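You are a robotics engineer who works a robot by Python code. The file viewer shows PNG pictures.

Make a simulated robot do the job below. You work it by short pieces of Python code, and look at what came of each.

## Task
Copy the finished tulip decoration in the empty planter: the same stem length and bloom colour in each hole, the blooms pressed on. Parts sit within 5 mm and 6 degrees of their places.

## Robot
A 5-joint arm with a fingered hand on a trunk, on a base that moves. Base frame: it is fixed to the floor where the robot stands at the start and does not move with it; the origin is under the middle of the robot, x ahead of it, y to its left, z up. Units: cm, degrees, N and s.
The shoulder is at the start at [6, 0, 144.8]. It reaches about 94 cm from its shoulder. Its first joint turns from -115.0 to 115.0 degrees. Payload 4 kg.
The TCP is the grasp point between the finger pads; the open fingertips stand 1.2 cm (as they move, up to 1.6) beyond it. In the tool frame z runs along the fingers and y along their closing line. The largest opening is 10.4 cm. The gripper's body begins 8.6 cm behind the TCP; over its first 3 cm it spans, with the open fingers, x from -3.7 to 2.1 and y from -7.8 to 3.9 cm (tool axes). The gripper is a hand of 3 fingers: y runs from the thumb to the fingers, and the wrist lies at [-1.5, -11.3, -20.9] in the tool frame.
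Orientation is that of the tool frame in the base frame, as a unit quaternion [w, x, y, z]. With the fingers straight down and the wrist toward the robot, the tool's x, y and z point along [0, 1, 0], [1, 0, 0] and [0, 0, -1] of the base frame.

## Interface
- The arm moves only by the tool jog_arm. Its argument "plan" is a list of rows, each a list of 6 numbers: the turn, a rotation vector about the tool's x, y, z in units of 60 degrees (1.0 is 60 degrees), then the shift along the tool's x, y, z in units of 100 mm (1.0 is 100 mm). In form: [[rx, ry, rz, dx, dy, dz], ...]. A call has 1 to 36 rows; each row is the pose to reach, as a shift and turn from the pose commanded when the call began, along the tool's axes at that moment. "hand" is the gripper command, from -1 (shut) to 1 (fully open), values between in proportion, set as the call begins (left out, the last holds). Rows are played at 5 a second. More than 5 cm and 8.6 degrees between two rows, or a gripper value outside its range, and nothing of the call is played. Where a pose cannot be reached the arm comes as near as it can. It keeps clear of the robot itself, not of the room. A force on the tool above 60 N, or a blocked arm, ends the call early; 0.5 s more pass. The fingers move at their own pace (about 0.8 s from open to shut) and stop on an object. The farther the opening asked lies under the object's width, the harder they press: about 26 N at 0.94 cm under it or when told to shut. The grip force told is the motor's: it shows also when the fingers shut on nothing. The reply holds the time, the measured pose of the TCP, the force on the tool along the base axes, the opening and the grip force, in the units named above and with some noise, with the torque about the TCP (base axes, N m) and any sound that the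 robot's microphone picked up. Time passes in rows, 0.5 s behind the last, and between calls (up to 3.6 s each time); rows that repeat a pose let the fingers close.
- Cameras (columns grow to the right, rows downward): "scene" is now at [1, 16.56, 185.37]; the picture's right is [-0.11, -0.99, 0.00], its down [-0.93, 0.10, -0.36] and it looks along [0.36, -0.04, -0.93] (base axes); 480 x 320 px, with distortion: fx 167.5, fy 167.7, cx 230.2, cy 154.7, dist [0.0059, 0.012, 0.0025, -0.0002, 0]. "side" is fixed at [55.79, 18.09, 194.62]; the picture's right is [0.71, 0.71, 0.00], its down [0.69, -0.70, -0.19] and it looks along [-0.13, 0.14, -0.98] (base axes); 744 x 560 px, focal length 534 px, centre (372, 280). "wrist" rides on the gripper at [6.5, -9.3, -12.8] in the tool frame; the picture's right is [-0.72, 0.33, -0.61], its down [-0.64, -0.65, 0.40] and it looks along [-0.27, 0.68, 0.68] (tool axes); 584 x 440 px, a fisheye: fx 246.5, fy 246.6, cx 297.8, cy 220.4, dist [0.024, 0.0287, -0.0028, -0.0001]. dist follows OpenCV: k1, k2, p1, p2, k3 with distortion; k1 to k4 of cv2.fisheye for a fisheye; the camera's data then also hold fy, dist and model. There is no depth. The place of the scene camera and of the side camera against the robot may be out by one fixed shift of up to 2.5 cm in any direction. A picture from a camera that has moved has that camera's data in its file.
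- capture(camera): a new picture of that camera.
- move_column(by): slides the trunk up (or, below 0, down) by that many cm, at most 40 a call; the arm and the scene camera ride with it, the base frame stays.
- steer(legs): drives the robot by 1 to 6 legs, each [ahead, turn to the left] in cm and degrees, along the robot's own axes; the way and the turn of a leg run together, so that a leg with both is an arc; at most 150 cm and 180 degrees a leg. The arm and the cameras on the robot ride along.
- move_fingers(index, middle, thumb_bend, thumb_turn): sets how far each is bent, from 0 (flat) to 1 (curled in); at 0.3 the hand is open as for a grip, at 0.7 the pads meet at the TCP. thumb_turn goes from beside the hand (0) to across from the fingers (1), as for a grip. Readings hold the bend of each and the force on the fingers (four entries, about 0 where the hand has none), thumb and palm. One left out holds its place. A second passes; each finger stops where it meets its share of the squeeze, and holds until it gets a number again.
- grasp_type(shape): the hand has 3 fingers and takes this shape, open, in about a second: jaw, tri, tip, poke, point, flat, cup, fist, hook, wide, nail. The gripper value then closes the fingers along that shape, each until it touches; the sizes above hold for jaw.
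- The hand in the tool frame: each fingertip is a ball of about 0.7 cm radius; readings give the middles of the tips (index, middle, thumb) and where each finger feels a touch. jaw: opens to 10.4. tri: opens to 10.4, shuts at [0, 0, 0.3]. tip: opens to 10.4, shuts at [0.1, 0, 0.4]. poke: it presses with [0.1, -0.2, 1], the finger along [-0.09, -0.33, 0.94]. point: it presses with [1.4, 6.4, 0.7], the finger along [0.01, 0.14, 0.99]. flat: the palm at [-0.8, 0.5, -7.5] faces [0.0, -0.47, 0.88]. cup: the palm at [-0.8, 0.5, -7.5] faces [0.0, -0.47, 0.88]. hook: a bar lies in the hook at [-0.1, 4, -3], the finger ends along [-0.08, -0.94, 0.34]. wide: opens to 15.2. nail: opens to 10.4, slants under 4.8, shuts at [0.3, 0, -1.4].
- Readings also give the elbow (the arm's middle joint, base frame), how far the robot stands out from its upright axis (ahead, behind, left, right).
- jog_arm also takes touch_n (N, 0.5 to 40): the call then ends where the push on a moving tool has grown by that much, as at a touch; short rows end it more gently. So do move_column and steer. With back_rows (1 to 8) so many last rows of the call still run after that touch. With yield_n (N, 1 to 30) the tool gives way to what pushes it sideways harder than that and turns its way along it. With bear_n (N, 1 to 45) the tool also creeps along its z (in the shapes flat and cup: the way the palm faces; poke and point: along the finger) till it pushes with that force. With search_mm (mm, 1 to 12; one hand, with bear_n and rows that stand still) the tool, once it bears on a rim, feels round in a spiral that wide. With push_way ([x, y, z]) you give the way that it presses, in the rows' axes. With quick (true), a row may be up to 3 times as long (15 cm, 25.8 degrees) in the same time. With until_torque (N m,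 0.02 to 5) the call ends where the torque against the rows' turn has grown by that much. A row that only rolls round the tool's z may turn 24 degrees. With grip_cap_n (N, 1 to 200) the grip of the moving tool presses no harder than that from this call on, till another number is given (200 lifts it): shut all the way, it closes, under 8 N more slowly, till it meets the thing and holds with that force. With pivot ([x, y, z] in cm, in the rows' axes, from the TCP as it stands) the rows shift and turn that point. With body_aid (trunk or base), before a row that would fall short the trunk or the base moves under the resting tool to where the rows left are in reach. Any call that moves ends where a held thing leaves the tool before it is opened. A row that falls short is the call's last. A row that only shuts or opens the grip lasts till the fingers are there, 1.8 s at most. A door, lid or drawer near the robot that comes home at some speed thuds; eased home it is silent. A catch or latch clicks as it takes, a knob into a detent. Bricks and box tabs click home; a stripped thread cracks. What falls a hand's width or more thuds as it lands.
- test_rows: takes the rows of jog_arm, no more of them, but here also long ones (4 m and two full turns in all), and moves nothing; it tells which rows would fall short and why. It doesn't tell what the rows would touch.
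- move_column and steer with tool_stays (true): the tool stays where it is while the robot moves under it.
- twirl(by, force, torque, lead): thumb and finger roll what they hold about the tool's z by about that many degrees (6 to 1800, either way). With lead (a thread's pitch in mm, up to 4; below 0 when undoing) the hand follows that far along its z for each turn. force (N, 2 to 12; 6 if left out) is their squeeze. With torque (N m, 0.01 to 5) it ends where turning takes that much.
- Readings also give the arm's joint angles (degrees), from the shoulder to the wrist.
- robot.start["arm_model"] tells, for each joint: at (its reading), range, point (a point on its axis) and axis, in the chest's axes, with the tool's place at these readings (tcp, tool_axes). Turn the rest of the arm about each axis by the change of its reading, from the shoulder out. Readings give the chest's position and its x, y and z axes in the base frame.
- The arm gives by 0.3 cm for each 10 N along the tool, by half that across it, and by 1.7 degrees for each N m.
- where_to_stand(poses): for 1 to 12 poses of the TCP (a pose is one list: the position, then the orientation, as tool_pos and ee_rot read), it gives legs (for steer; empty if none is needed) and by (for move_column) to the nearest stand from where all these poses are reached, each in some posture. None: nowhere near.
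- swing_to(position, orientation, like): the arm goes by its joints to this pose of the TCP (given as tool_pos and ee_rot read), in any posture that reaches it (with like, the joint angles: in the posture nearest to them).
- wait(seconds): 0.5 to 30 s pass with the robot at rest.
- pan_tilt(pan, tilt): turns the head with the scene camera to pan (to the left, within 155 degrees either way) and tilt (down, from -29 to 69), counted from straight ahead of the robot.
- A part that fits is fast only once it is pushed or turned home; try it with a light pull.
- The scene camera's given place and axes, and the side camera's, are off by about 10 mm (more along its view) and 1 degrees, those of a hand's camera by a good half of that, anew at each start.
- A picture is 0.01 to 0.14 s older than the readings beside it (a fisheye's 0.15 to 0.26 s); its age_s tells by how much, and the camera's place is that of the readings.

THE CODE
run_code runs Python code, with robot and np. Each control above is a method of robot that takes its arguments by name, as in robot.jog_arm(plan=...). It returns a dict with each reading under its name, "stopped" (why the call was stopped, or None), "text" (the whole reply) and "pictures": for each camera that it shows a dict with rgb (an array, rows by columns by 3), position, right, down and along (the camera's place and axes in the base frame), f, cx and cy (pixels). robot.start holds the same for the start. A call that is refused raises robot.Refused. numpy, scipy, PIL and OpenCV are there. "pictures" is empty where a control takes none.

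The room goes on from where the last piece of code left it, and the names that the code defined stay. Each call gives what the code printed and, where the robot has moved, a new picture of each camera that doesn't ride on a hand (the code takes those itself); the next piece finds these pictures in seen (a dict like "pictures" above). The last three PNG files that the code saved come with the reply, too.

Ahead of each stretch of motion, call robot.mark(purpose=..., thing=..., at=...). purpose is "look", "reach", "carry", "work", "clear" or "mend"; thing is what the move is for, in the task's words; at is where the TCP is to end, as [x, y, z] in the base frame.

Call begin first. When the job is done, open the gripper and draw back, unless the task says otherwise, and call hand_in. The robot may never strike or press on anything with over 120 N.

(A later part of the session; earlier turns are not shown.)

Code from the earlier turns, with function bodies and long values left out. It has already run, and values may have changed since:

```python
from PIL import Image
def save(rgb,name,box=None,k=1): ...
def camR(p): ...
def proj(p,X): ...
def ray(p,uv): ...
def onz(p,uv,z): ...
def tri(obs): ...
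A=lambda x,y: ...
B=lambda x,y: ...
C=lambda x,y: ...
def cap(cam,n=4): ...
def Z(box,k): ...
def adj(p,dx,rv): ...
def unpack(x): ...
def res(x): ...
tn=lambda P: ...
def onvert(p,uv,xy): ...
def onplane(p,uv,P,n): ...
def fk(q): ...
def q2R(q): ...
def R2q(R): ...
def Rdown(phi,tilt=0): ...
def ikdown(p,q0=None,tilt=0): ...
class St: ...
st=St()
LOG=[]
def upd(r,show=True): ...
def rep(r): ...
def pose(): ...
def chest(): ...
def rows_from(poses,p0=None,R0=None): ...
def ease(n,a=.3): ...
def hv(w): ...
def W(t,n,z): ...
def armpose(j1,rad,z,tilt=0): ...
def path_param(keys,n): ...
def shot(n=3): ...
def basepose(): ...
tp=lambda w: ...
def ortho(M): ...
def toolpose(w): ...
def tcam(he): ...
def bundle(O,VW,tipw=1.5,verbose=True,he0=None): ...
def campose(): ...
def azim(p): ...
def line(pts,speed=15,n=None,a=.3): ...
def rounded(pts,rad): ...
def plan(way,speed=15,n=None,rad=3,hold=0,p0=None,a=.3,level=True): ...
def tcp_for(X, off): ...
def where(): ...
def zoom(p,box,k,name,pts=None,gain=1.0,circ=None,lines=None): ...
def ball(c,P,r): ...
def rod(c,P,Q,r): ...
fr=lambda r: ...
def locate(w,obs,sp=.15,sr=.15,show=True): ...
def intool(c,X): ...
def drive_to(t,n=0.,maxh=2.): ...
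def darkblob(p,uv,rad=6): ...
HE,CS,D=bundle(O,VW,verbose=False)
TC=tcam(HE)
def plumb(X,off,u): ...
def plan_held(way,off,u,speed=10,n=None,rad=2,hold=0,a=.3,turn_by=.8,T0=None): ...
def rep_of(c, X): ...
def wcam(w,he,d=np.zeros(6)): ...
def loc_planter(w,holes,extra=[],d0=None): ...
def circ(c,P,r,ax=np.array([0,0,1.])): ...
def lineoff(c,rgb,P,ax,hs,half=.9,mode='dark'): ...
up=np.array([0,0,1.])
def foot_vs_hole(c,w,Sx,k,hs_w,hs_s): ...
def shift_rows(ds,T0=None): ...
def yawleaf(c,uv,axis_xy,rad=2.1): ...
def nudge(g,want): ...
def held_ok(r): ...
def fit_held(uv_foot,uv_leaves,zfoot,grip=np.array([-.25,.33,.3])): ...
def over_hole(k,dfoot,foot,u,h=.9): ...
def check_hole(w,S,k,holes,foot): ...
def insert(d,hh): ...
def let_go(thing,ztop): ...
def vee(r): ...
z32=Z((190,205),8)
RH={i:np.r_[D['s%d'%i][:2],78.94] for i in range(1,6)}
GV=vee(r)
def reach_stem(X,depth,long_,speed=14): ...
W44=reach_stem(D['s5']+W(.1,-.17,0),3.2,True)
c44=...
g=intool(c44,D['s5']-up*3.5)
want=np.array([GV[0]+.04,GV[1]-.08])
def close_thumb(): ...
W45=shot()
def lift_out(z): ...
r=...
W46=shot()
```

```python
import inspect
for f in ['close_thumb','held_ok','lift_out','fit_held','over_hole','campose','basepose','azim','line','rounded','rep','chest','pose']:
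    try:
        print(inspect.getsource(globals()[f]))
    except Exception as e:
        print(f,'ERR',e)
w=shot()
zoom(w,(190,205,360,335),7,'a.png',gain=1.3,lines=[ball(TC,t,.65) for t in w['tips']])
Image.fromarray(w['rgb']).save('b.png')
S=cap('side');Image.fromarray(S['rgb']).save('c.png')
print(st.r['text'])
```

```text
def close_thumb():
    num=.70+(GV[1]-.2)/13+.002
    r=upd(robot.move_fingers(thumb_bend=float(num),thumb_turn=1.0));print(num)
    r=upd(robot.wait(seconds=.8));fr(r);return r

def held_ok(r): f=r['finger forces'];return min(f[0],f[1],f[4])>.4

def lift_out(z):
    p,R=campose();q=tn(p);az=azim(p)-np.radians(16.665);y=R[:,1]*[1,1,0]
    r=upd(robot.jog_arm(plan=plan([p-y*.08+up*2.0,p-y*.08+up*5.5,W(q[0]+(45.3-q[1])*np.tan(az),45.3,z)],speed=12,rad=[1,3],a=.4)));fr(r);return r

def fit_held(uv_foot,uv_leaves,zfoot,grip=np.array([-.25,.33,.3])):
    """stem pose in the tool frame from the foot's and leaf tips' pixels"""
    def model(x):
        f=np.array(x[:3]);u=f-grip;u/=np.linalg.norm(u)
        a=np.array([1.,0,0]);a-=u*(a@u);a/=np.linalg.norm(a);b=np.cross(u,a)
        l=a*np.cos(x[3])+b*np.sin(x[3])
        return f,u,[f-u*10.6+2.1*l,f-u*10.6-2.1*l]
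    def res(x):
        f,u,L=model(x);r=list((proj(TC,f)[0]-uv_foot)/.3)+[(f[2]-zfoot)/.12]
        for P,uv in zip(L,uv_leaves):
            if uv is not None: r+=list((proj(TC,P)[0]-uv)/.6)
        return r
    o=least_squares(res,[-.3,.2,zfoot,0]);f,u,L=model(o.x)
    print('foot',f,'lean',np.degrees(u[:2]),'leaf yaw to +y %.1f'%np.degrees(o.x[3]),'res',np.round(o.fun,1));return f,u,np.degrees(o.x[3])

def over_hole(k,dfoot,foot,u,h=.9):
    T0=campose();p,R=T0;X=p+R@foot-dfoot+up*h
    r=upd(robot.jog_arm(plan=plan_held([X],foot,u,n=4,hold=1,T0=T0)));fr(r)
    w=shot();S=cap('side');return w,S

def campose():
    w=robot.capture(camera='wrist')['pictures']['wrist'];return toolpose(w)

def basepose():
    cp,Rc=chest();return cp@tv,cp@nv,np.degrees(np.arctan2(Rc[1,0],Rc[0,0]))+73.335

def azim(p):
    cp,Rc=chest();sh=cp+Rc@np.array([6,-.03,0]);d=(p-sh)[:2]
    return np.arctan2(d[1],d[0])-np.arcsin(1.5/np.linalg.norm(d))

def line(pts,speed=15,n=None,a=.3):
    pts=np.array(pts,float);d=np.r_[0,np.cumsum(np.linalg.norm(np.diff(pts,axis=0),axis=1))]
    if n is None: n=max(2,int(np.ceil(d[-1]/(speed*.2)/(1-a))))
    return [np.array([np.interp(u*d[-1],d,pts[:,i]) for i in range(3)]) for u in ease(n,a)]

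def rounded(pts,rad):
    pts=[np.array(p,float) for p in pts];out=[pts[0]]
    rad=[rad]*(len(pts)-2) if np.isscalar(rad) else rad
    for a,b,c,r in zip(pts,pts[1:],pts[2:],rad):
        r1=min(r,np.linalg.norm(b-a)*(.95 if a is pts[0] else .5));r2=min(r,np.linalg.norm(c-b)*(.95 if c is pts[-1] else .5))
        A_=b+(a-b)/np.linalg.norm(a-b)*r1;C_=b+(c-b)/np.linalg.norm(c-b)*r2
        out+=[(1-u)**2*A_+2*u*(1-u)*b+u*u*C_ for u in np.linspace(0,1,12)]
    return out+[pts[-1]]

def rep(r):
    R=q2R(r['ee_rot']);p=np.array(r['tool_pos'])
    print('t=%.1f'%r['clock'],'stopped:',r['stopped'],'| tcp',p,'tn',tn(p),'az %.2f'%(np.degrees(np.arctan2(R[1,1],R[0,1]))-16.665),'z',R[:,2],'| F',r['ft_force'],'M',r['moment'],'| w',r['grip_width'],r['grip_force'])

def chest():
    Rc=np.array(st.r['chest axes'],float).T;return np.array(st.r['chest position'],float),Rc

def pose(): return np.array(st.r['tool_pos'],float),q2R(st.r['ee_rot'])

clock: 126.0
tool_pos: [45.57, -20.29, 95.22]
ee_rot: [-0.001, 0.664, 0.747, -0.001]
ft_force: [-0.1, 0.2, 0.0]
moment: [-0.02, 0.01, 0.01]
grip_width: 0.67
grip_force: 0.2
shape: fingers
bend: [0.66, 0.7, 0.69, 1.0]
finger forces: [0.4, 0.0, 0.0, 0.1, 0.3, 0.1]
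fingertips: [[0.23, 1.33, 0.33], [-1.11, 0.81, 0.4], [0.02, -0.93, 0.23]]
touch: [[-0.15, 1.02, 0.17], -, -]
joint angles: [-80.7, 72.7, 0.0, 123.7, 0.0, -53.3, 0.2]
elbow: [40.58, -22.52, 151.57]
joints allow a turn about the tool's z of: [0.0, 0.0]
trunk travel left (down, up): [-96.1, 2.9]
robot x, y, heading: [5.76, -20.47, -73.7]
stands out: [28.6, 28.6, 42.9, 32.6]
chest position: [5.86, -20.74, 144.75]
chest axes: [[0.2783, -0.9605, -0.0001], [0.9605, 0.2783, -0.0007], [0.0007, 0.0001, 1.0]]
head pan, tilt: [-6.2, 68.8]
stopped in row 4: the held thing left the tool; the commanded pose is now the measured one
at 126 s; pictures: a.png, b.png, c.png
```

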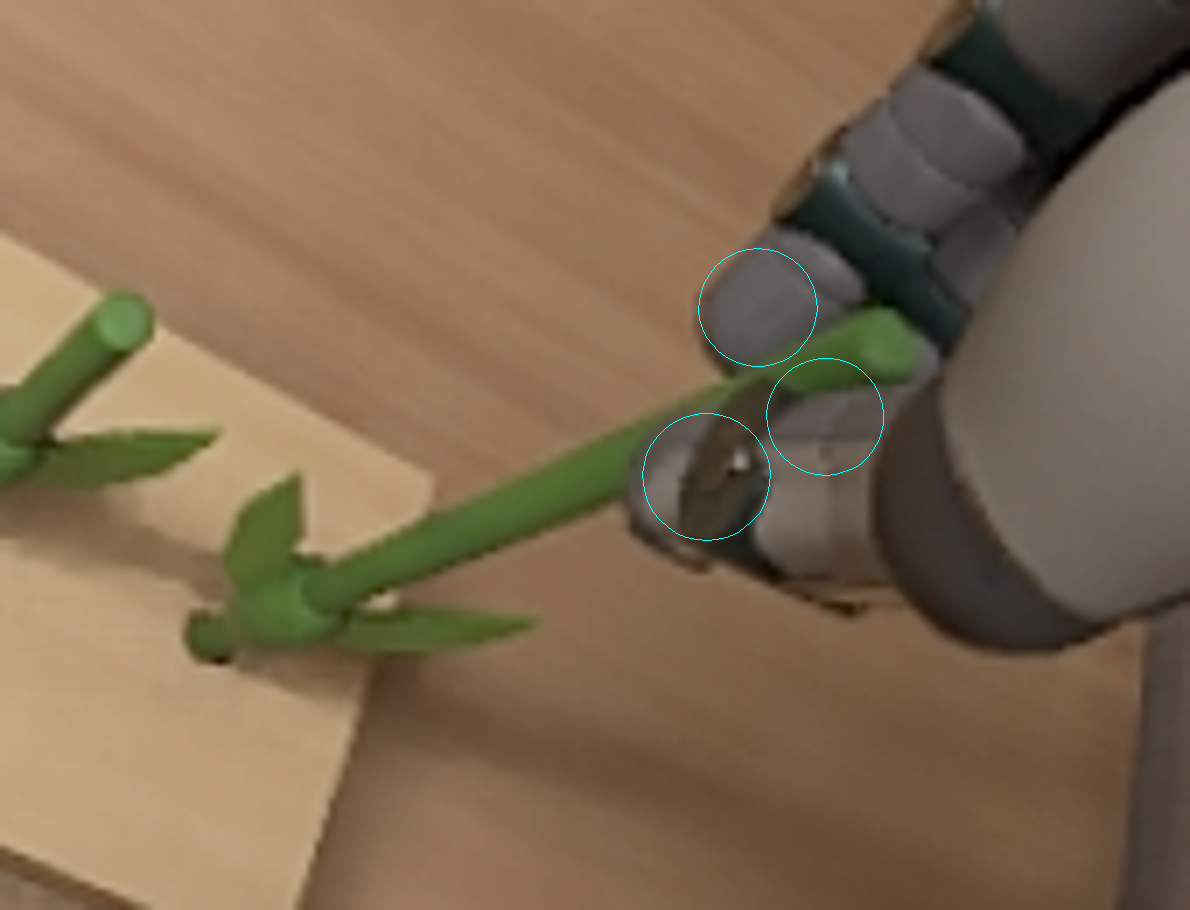

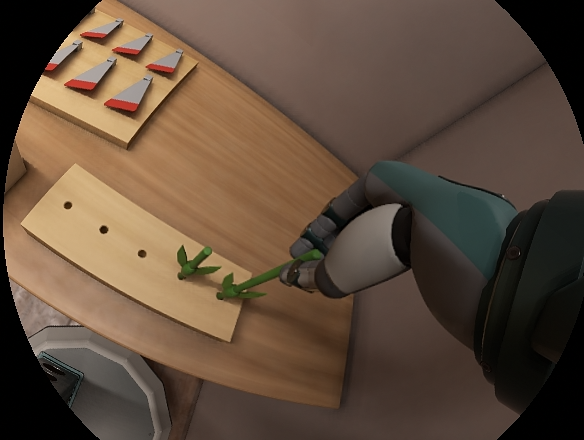

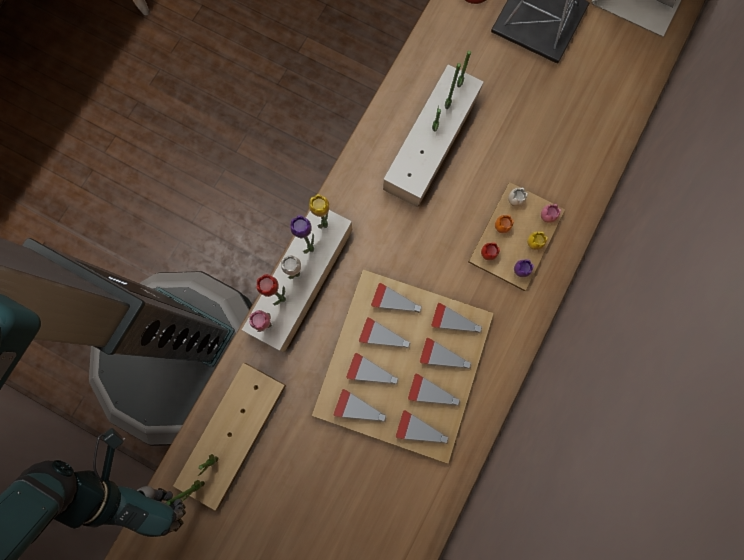

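```python
for r in LOG[-32:]:
    print('%.1f'%r['clock'],r.get('stopped'),r.get('shape'),r.get('bend'),r.get('finger forces'),r.get('fingertips'),r.get('grip_force'),np.round(tn(np.array(r['tool_pos'])),1))
```

```text
70.7 None fingers [0.67, 0.69, 0.61, 1.0] [0.1, 0.0, 0.1, 0.1, 0.0, 0.0] [[0.09, 1.14, 0.32], [-1.07, 0.82, 0.35], [0.11, -2.19, 0.42]] 0.1 [-11.1  38.   93.3]
71.9 None fingers [0.67, 0.69, 0.69, 1.0] [0.0, 0.1, 0.0, 0.1, 0.4, 0.1] [[0.09, 1.14, 0.32], [-1.07, 0.82, 0.35], [0.06, -1.01, 0.35]] 0.3 [-11.1  38.   93.3]
72.6 None fingers [0.66, 0.69, 0.7, 1.0] [1.7, 1.0, 0.1, 0.0, 1.8, 0.1] [[0.15, 1.27, 0.37], [-1.07, 0.82, 0.35], [0.01, -0.69, 0.25]] 2.3 [-11.1  38.   93.3]
75.0 None fingers [0.66, 0.69, 0.7, 1.0] [1.5, 1.0, 0.0, 0.0, 1.4, 0.0] [[0.15, 1.27, 0.37], [-1.07, 0.82, 0.35], [0.01, -0.69, 0.25]] 2.1 [-10.9  45.1 104.1]
79.1 None fingers [0.66, 0.69, 0.7, 1.0] [1.6, 1.0, 0.0, 0.0, 1.6, 0.0] [[0.15, 1.27, 0.37], [-1.07, 0.82, 0.35], [0.01, -0.69, 0.25]] 1.4 [ 62.2  45.1 104.2]
81.3 None fingers [0.66, 0.69, 0.7, 1.0] [1.5, 1.0, 0.0, 0.0, 1.5, 0.0] [[0.15, 1.27, 0.37], [-1.07, 0.82, 0.35], [0.01, -0.69, 0.25]] 2.0 [ 62.3  45.4 100.6]
83.5 None fingers [0.66, 0.69, 0.7, 1.0] [1.6, 1.0, 0.0, 0.0, 1.6, 0.0] [[0.15, 1.27, 0.37], [-1.07, 0.82, 0.35], [0.01, -0.69, 0.25]] 1.9 [62.5 45.2 95.8]
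84.4 None fingers [0.67, 0.7, 0.68, 1.0] [0.4, 1.1, 0.0, 0.0, 0.0, 0.1] [[0.17, 1.25, 0.27], [-1.02, 0.73, 0.35], [0.08, -1.79, 0.46]] 0.7 [62.5 45.3 95.8]
85.7 None fingers [0.66, 0.7, 0.62, 1.0] [0.0, 0.1, 0.0, 0.0, 0.1, 0.0] [[0.22, 1.39, 0.36], [-1.02, 0.73, 0.35], [-0.01, -2.05, 0.32]] 0.1 [ 62.4  45.8 101.7]
90.0 None fingers [0.66, 0.7, 0.62, 1.0] [0.0, 0.0, 0.0, 0.0, 0.0, 0.0] [[0.22, 1.39, 0.36], [-1.02, 0.73, 0.35], [-0.01, -2.05, 0.32]] 0.0 [-16.7  46.  101.8]
90.8 None fingers [0.66, 0.67, 0.61, 1.0] [0.1, 0.0, 0.0, 0.0, 0.0, 0.0] [[0.22, 1.39, 0.36], [-1.1, 1.07, 0.31], [-0.01, -2.05, 0.32]] 0.0 [-16.7  46.  101.8]
93.1 None fingers [0.66, 0.67, 0.61, 1.0] [0.0, 0.0, 0.1, 0.0, 0.0, 0.0] [[0.22, 1.39, 0.36], [-1.1, 1.07, 0.31], [-0.01, -2.05, 0.32]] 0.1 [-16.3  37.8  87.4]
94.4 None fingers [0.65, 0.67, 0.72, 1.0] [0.8, 0.7, 0.1, 0.0, 0.9, 0.0] [[0.22, 1.39, 0.36], [-1.1, 1.07, 0.31], [0.06, -0.6, 0.19]] 1.6 [-16.3  37.8  87.4]
95.2 None fingers [0.65, 0.66, 0.72, 1.0] [1.2, 2.4, 0.0, 0.1, 2.6, 0.1] [[0.22, 1.39, 0.36], [-0.99, 1.09, 0.48], [-0.04, -0.51, 0.22]] 3.3 [-16.3  37.8  87.4]
97.9 None fingers [0.66, 0.66, 0.71, 1.0] [0.5, 2.2, 0.0, 0.0, 2.3, 0.2] [[0.2, 1.29, 0.28], [-1.08, 1.13, 0.4], [0.16, -0.34, 0.27]] 2.1 [-16.3  45.1  99. ]
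98.4 None fingers [0.66, 0.66, 0.71, 1.0] [0.4, 2.2, 0.0, 0.1, 2.2, 0.0] [[0.2, 1.29, 0.28], [-1.08, 1.13, 0.4], [0.18, -0.36, 0.19]] 2.4 [-16.3  45.2  99. ]
102.5 None fingers [0.66, 0.66, 0.71, 1.0] [0.3, 2.2, 0.1, 0.1, 2.1, 0.0] [[0.2, 1.29, 0.28], [-1.08, 1.13, 0.4], [0.18, -0.36, 0.19]] 2.2 [57.5 45.4 99. ]
104.1 None fingers [0.66, 0.66, 0.71, 1.0] [0.5, 2.2, 0.0, 0.0, 2.2, 0.0] [[0.2, 1.29, 0.28], [-1.08, 1.13, 0.4], [0.18, -0.36, 0.19]] 3.1 [49.5 45.2 99. ]
106.0 None fingers [0.66, 0.67, 0.67, 1.0] [0.0, 1.8, 0.0, 0.1, 1.7, 0.1] [[0.2, 1.29, 0.28], [-1.08, 1.13, 0.4], [-0.12, -0.63, 0.05]] 2.0 [56.3 45.  94.8]
107.5 None fingers [0.66, 0.67, 0.74, 1.0] [0.6, 1.5, 0.0, 0.0, 1.6, 0.1] [[0.27, 1.32, 0.44], [-1.08, 1.13, 0.4], [-0.12, -0.5, 0.07]] 2.4 [56.5 45.4 92.8]
108.3 None fingers [0.66, 0.68, 0.74, 1.0] [0.6, 1.1, 0.0, 0.0, 1.1, 0.0] [[0.27, 1.32, 0.44], [-1.12, 1.04, 0.35], [-0.12, -0.5, 0.07]] 1.8 [56.4 45.9 93.1]
109.5 None fingers [0.66, 0.68, 0.74, 1.0] [0.6, 1.0, 0.0, 0.0, 1.2, 0.0] [[0.27, 1.32, 0.44], [-1.12, 1.04, 0.35], [-0.12, -0.5, 0.07]] 1.5 [56.3 45.5 92.2]
111.3 None fingers [0.66, 0.68, 0.74, 1.0] [0.5, 1.6, 0.1, 0.0, 2.1, 0.1] [[0.27, 1.32, 0.44], [-1.12, 1.04, 0.35], [-0.12, -0.5, 0.07]] 2.3 [56.4 45.5 88.8]
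112.4 None fingers [0.66, 0.66, 0.6, 1.0] [0.0, 0.0, 0.0, 0.0, 0.0, 0.0] [[0.23, 1.19, 0.36], [-1.1, 1.1, 0.53], [-0.05, -2.07, 0.37]] 0.0 [56.4 45.5 88.8]
114.8 None fingers [0.66, 0.66, 0.61, 1.0] [0.1, 0.1, 0.1, 0.0, 0.0, 0.0] [[0.23, 1.19, 0.36], [-1.1, 1.1, 0.53], [-0.05, -2.07, 0.37]] 0.0 [ 48.6  45.3 100.5]
115.7 None fingers [0.67, 0.69, 0.61, 1.0] [0.0, 0.0, 0.0, 0.1, 0.1, 0.0] [[0.23, 1.19, 0.36], [-1.11, 0.81, 0.4], [-0.05, -2.07, 0.37]] 0.1 [ 48.6  45.3 100.5]
120.1 None fingers [0.67, 0.69, 0.61, 1.0] [0.0, 0.1, 0.1, 0.0, 0.0, 0.1] [[0.23, 1.19, 0.36], [-1.11, 0.81, 0.4], [-0.05, -2.07, 0.37]] 0.1 [-26.   44.9 100.6]
122.2 None fingers [0.67, 0.69, 0.61, 1.0] [0.0, 0.0, 0.1, 0.0, 0.0, 0.0] [[0.23, 1.19, 0.36], [-1.11, 0.81, 0.4], [-0.05, -2.07, 0.37]] 0.0 [-32.6  38.   93.7]
122.8 None fingers [0.67, 0.69, 0.61, 1.0] [0.0, 0.1, 0.1, 0.0, 0.0, 0.1] [[0.23, 1.19, 0.36], [-1.11, 0.81, 0.4], [-0.05, -2.07, 0.37]] 0.0 [-32.6  37.8  93.8]
123.9 None fingers [0.67, 0.69, 0.69, 1.0] [0.0, 0.0, 0.0, 0.1, 0.2, 0.1] [[0.23, 1.19, 0.36], [-1.11, 0.81, 0.4], [0.04, -1.06, 0.3]] 0.1 [-32.6  37.8  93.8]
124.8 None fingers [0.65, 0.69, 0.71, 1.0] [1.7, 0.7, 0.0, 0.1, 1.6, 0.0] [[0.23, 1.33, 0.33], [-1.11, 0.81, 0.4], [-0.04, -0.6, 0.18]] 1.8 [-32.6  37.8  93.7]
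126.0 stopped in row 4: the held thing left the tool; the commanded pose is now the measured one fingers [0.66, 0.7, 0.69, 1.0] [0.4, 0.0, 0.0, 0.1, 0.3, 0.1] [[0.23, 1.33, 0.33], [-1.11, 0.81, 0.4], [0.02, -0.93, 0.23]] 0.2 [-32.5  37.8  95.2]
at 126 s; pictures: none, as the robot has not moved
```

```python
p,R=campose()
robot.mark(purpose='mend',thing='long stem',at=[float(v) for v in p])
r=upd(robot.move_fingers(thumb_bend=.722));fr(r)
if not held_ok(r):
    r=upd(robot.wait(seconds=.6));fr(r)
w=shot()
zoom(w,(190,205,360,335),7,'a.png',gain=1.3,lines=[ball(TC,t,.65) for t in w['tips']])
where();print(vee(r))
```

```text
t=127.0 stopped: None | tcp [ 45.54 -20.3   95.24] tn [-32.507  37.806  95.24 ] az -9.93 z [-0.003 -0.    -1.   ] | F [-0.3, 0.1, -0.4] M [-0.01, -0.06, 0.0] | w 0.39 3.8
{'mean force': [0.17, -0.02, -0.06], 'shape': 'fingers', 'bend': [0.63, 0.7, 0.72, 1.0], 'finger forces': [2.9, 1.3, 0.1, 0.0, 3.1, 0.0], 'fingertips': [[0.08, 1.49, 0.39], [-1.1, 0.71, 0.35], [0.12, -0.35, 0.14]], 'touch': [[0.12, 1.08, 0.25], [-0.54, 0.67, 0.38], [-0.01, 0.32, 0.06]]}
cam tcp [-32.619  37.673  95.113] az -10.07 (ideal -9.83) tilt t,n [ 0.212 -0.052]
[-0.105  0.487]
at 127 s; pictures: scene, side, a.png
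```

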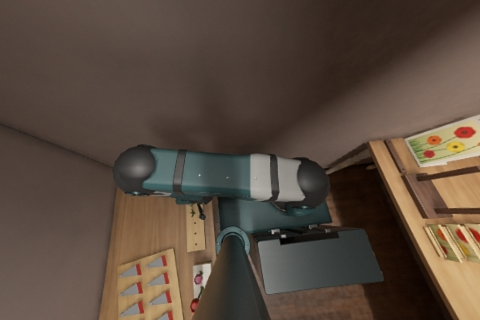

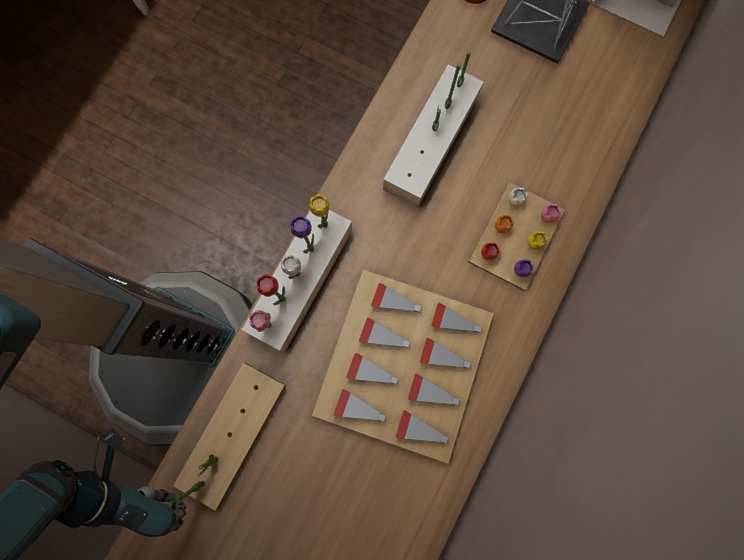

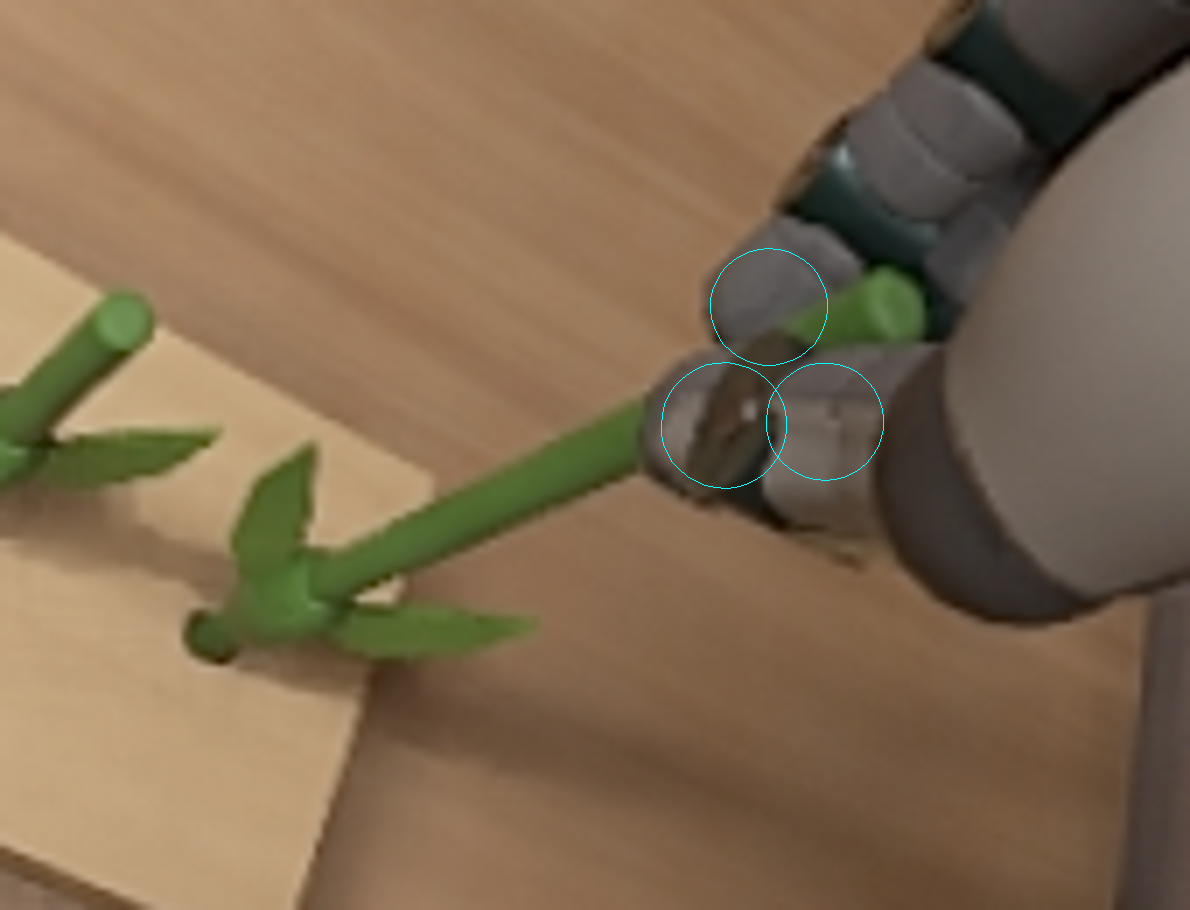

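```python
z7=Z((190,205),7)
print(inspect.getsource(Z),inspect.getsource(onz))
top=onz(TC,z7(893,303),-1.75);hole=onz(TC,z7(210,637),95.17-78.94)
print(top,hole)
p,R=campose();print(tn(p+R@top),tn(p+R@hole),tn(D['s5']),[np.round(tn(x),2) for x in RH] if not isinstance(RH,dict) else {k:tn(v) for k,v in RH.items()})
```

```text
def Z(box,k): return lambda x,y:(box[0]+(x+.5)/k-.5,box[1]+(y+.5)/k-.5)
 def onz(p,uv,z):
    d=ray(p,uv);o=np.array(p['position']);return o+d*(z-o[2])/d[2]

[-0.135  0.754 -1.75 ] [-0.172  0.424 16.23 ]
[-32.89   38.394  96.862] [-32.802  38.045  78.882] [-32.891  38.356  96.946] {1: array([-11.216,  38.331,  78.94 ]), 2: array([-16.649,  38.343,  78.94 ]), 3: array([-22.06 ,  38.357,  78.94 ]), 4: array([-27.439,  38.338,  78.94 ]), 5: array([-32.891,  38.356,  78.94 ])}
at 127 s; pictures: none, as the robot has not moved
```

```python
p,R=campose();q=tn(p);az=azim(p)-np.radians(16.665);y=R[:,1]*[1,1,0]
robot.mark(purpose='carry',thing='long stem',at=[float(v) for v in W(50.1,45.2,97.6)])
e=W(q[0]+(45.3-q[1])*np.tan(az),45.3,105.3)
r=upd(robot.jog_arm(plan=plan([p-y*.22+up*.5,p-y*.22+up*5.0,e],speed=11,rad=[.3,3],a=.45,hold=1)));fr(r)
w=shot()
zoom(w,(190,205,360,335),7,'a.png',gain=1.3,lines=[ball(TC,t,.65) for t in w['tips']])
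```

```text
t=129.7 stopped: None | tcp [ 53.2  -19.38 105.5 ] tn [-33.823  45.408 105.5  ] az -9.93 z [-0.003 -0.    -1.   ] | F [0.5, 0.2, 1.1] M [-0.03, 0.01, -0.01] | w 0.34 3.4
{'shape': 'fingers', 'bend': [0.63, 0.71, 0.73, 1.0], 'finger forces': [2.8, 1.2, 0.0, 0.0, 2.9, 0.1], 'fingertips': [[0.08, 1.49, 0.39], [-1.1, 0.49, 0.26], [0.09, -0.28, 0.09]], 'touch': [[0.01, 1.15, 0.28], [-0.44, 0.6, 0.2], [0.08, 0.27, 0.17]]}
at 130 s; pictures: scene, side, a.png
```

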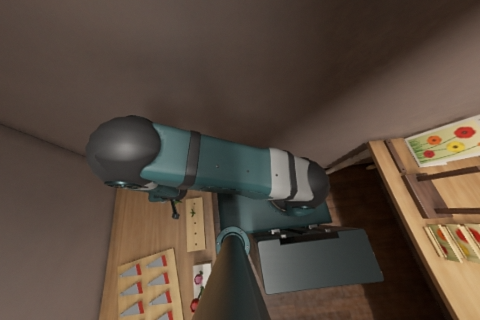

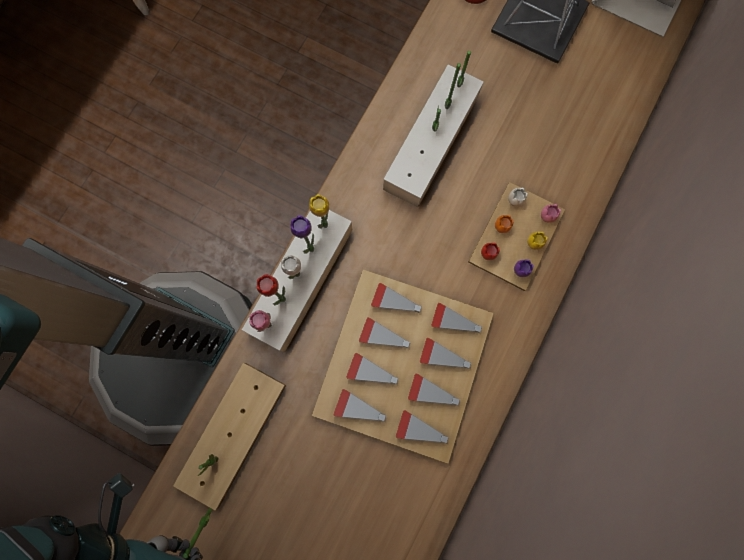

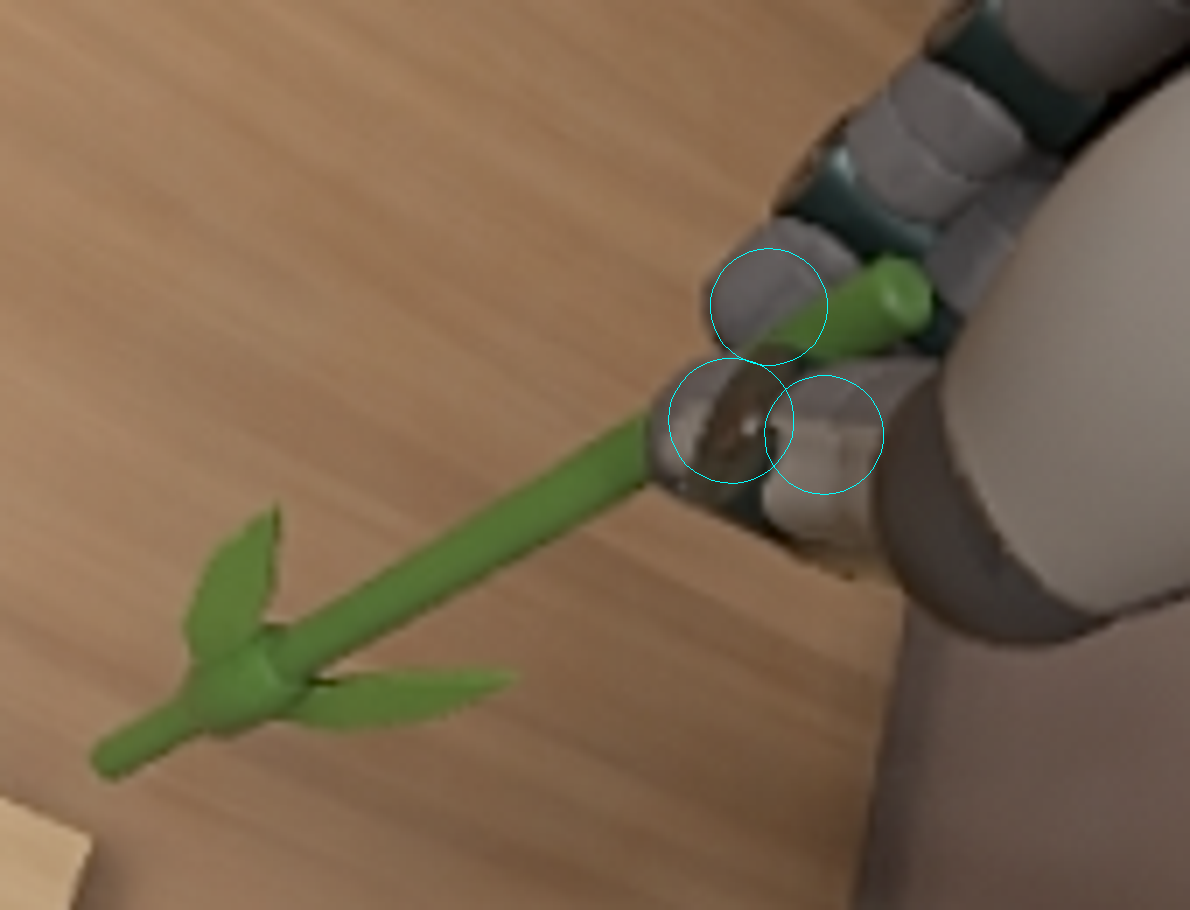

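```python
G5=np.array([-.1,.6,.25])
foot,u,yw=fit_held(z7(107,762),[z7(277,503),z7(518,679)],18.5,grip=G5)
p,R=campose();print(tn(p+R@foot),basepose())
top=foot-u*20.3;print(top,proj(TC,top),z7(903,290))
```

```text
foot [-0.214 -2.043 18.332] lean [-0.357 -8.286] leaf yaw to +y 0.5 res [ 0.5 -0.  -1.4 -0.4  0.2 -1.4 -0.2]
[-33.6    43.29   87.021] (np.float64(-21.535039263942092), np.float64(-0.38181657961953197), np.float64(-0.5063229006103))
[-0.087  0.893 -1.755] [[317.255 246.   ]] (318.57142857142856, 246.0)
at 130 s; pictures: none, as the robot has not moved
```

```python
r=drive_to(54.8);fr(r)
w=shot();where()
Image.fromarray(w['rgb']).resize((1168,880),Image.BICUBIC).save('b.png')
zoom(w,(190,205,360,335),7,'a.png',gain=1.3,pts=proj(TC,[foot]))
```

```text
t=133.7 stopped: None | tcp [ 31.84  53.77 105.3 ] tn [ 42.38   45.923 105.3  ] az -9.77 z [-0.003 -0.    -1.   ] | F [-0.3, 0.2, 0.1] M [0.0, -0.01, -0.01] | w 0.34 3.6
leg -76.3350392639421 0.4829280765609919 base [54.71  0.21 -0.32] [-15.68, 52.53, -73.8]
{'shape': 'fingers', 'bend': [0.63, 0.71, 0.73, 1.0], 'finger forces': [2.7, 1.2, 0.0, 0.0, 3.0, 0.1], 'fingertips': [[0.08, 1.49, 0.39], [-1.1, 0.49, 0.26], [0.09, -0.28, 0.09]], 'touch': [[0.0, 1.07, 0.28], [-0.5, 0.58, 0.2], [-0.02, 0.33, 0.12]]}
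cam tcp [ 42.461  46.119 105.317] az -9.72 (ideal -9.59) tilt t,n [ 0.02  -0.074]
at 134 s; pictures: scene, side, b.png, a.png
```

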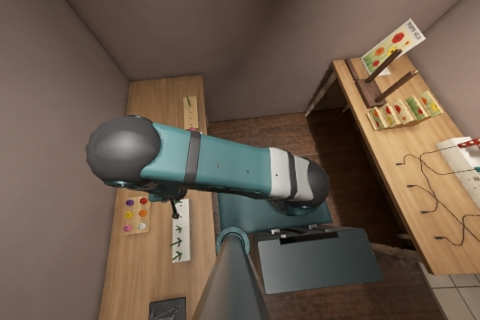

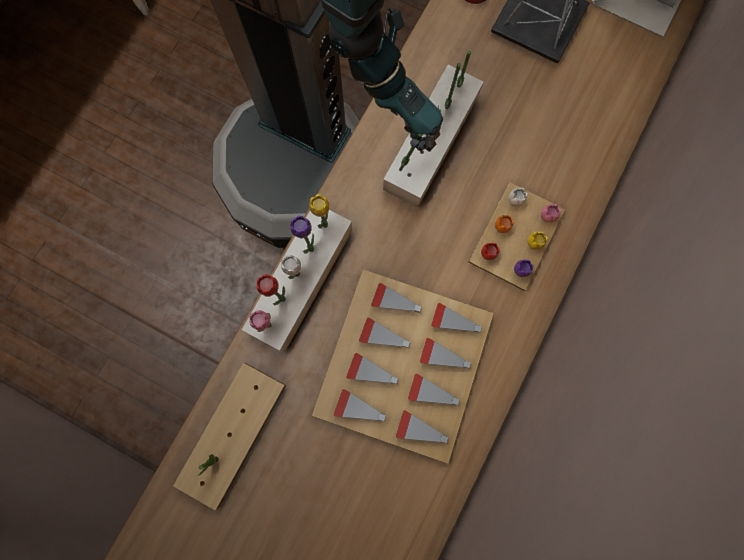

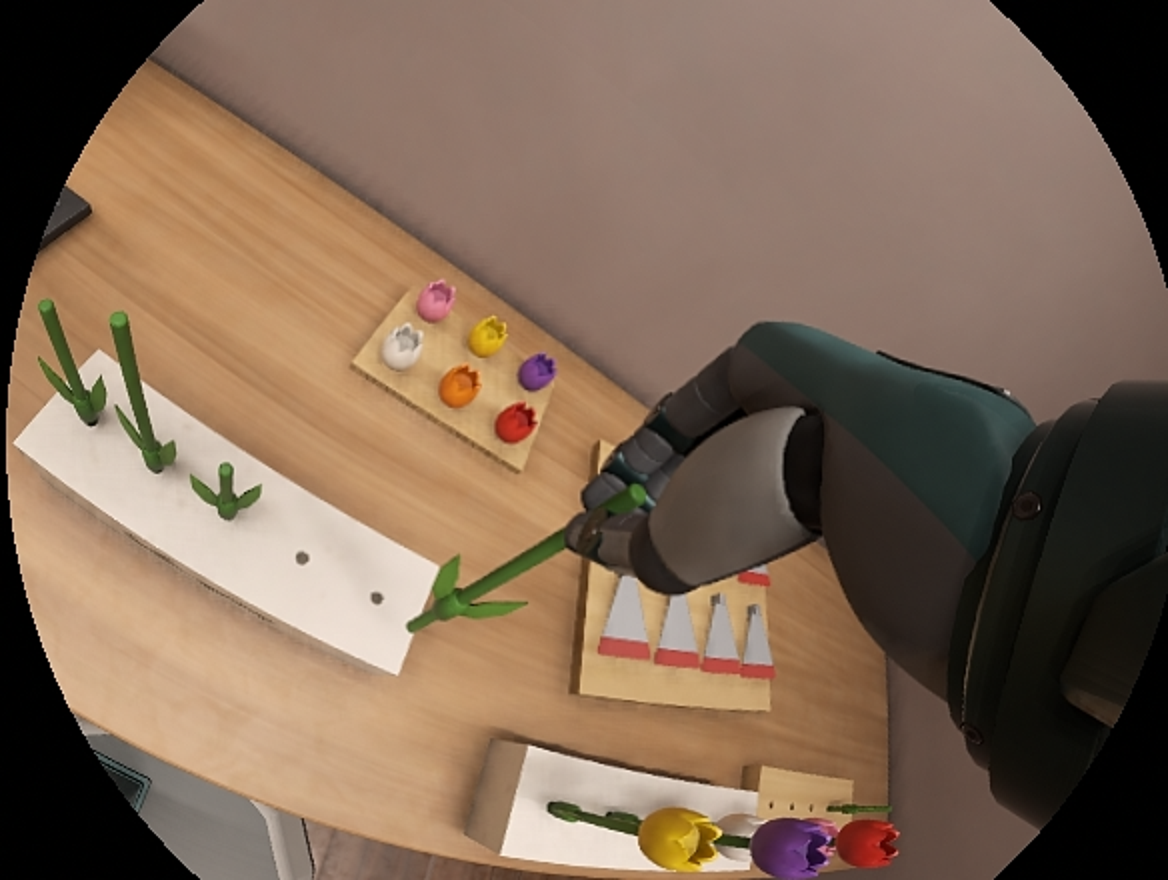

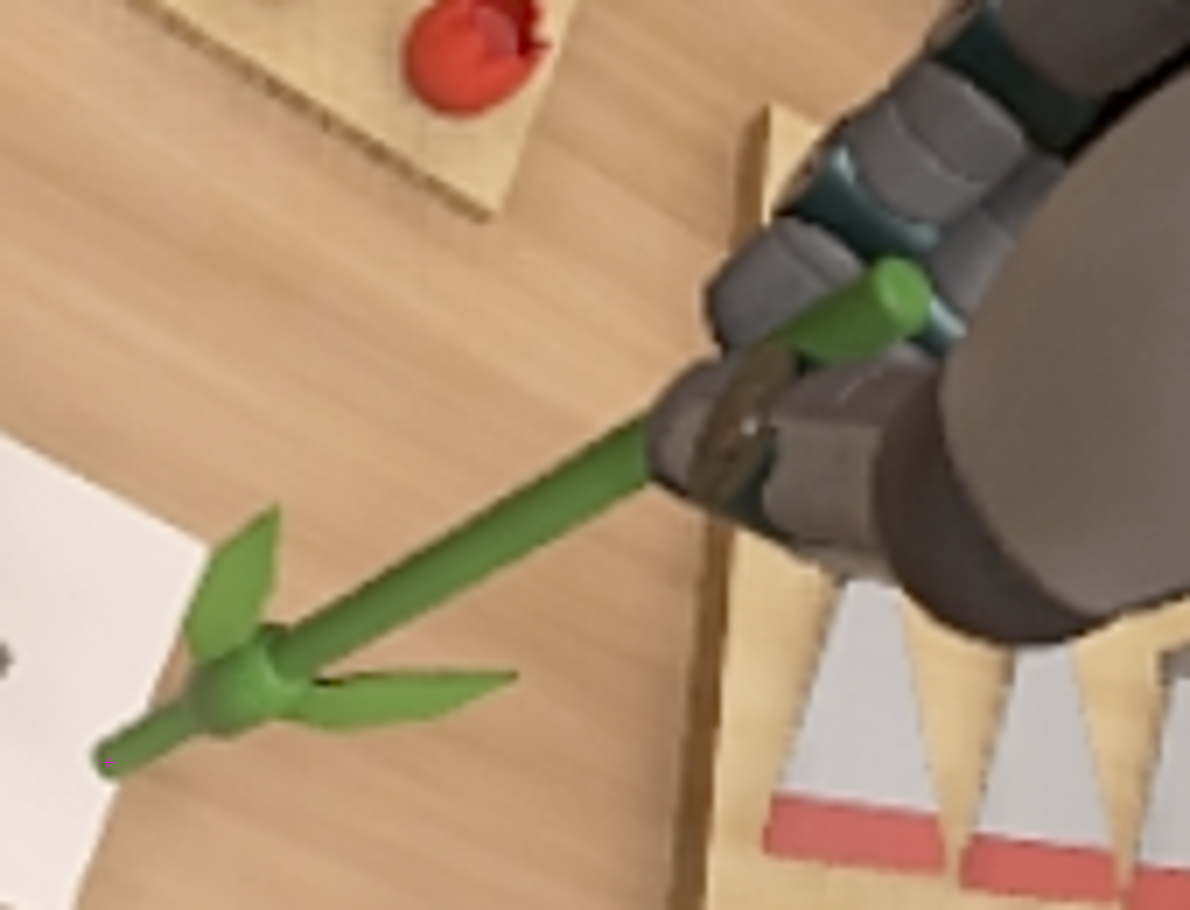

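```python
c=loc_planter(w,['h1','h2'],d0=np.zeros(6))
T0=campose();X=D['h2']+up*1.0
rows=plan_held([X],foot,u,n=7,hold=1,T0=T0)
print(robot.test_rows(plan=rows)['text'])
robot.mark(purpose='carry',thing='long stem',at=[float(v) for v in plumb(D['h2']-up*3.9,foot,u)[0]])
r=upd(robot.jog_arm(plan=rows));fr(r)
w=shot();S=cap('side');where()
d,hh=check_hole(w,S,'h2',['h1'],foot);print(hh)
zoom(w,(150,205,360,345),6,'b.png',gain=1.3,pts=proj(TC,[foot]))
```

```text
shift [-0.552 -0.161 -0.062] rot [-0.21   0.002 -0.059] res [[-0.1, 0.1], [0.2, -0.1]]
every row is in reach
fingertips at the last pose, as now bent (base frame): [[30.1, 61.3, 102.2], [29.4, 59.8, 102.2], [28.3, 60.7, 102.3]]
t=135.4 stopped: None | tcp [ 28.63  60.77 102.44] tn [ 50.007  44.855 102.44 ] az -0.49 z [ 0.133  0.047 -0.99 ] | F [0.4, 0.9, -0.3] M [0.0, 0.0, -0.04] | w 0.34 3.8
{'shape': 'fingers', 'bend': [0.63, 0.71, 0.73, 1.0], 'finger forces': [2.8, 1.2, 0.1, 0.0, 2.9, 0.1], 'fingertips': [[0.08, 1.49, 0.39], [-1.1, 0.49, 0.26], [0.09, -0.28, 0.09]], 'touch': [[-0.02, 1.08, 0.29], [-0.54, 0.62, 0.24], [0.08, 0.27, 0.19]]}
cam tcp [ 49.945  44.897 102.269] az -0.58 (ideal 0.06) tilt t,n [0.3   8.088]
shift [-0.085 -0.107 -0.009] rot [-0.037  0.027 -0.012] res [[0.0, 0.0]]
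model foot-hole [-0.296 -0.287  0.903]
wrist [-0.44 -0.42 -0.45 -0.43 -0.42 -0.42 -0.43 -0.43] [0.889 0.457] side [0.4  0.4  0.4  0.4  0.4  0.41 0.4  0.38] [-0.258 -0.966]
stem-hole [-0.317 -0.327  0.   ]
0.9026124406493068
at 135 s; pictures: scene, side, a.png, b.png
```

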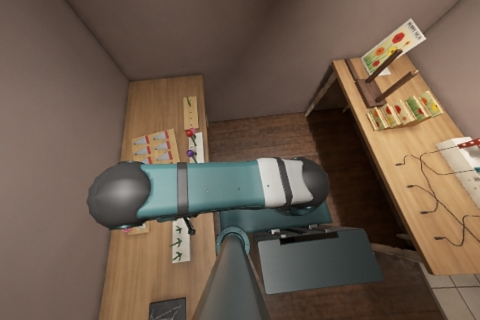

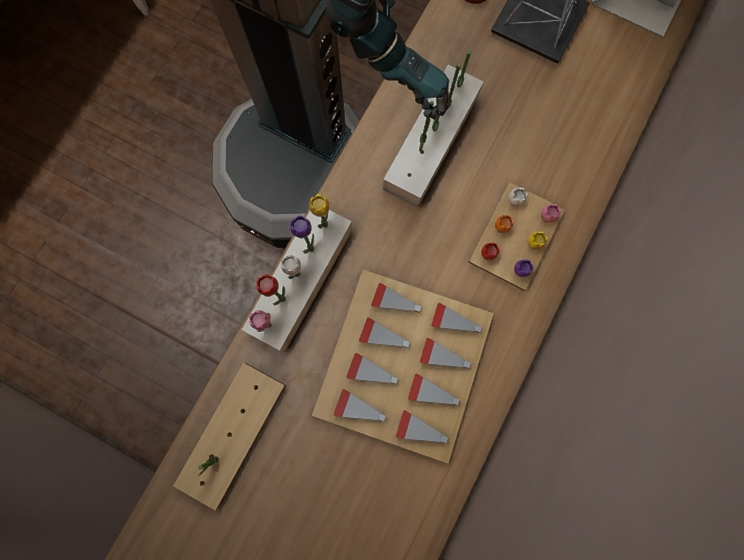

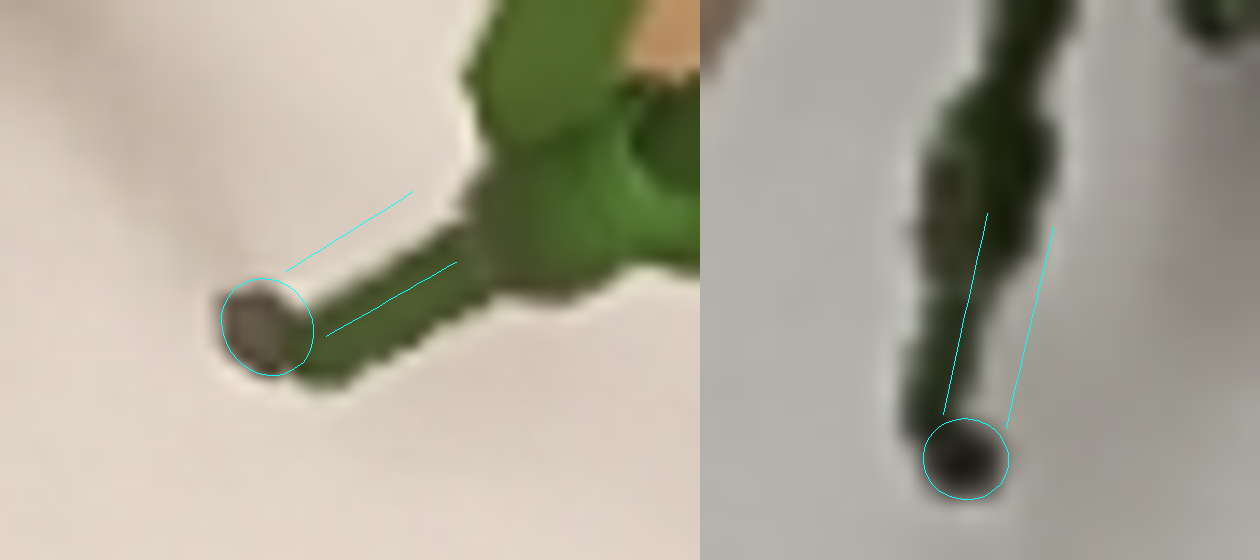

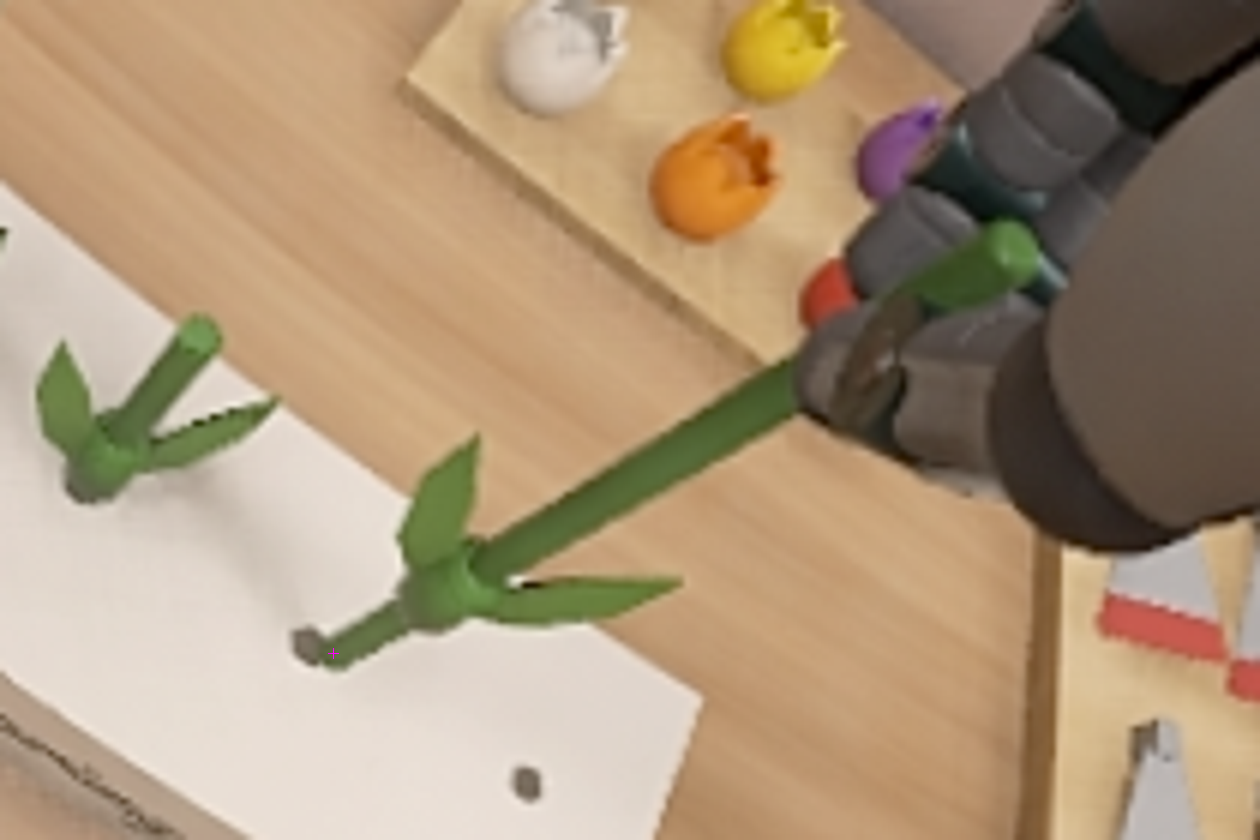

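```python
w=insert(d,hh);where()
c=loc_planter(w,['h1'],d0=np.zeros(6));p,R=c['T'];print('foot if not slid',tn(p+R@foot))
zoom(w,(150,205,360,345),6,'b.png',gain=1.3,pts=proj(TC,[foot-u*20.3]))
```

```text
t=137.7 stopped: None | tcp [28.82 61.11 97.5 ] tn [50.278 45.134 97.5  ] az -0.34 z [ 0.132  0.05  -0.99 ] | F [0.2, -0.6, -0.6] M [-0.01, 0.0, -0.03] | w 0.34 3.6
{'shape': 'fingers', 'bend': [0.63, 0.71, 0.73, 1.0], 'finger forces': [2.7, 1.3, 0.0, 0.1, 2.9, 0.0], 'fingertips': [[0.08, 1.49, 0.39], [-1.1, 0.49, 0.26], [0.09, -0.28, 0.09]], 'touch': [[-0.01, 1.17, 0.28], [-0.51, 0.62, 0.16], [-0.01, 0.28, 0.19]]}
cam tcp [50.223 45.204 97.318] az -0.38 (ideal 0.40) tilt t,n [0.594 7.972]
shift [-0.031  0.034  0.031] rot [-0.008 -0.012  0.003] res [[0.0, -0.0]]
foot if not slid [50.179 45.768 78.91 ]
at 138 s; pictures: scene, side, a.png, b.png
```

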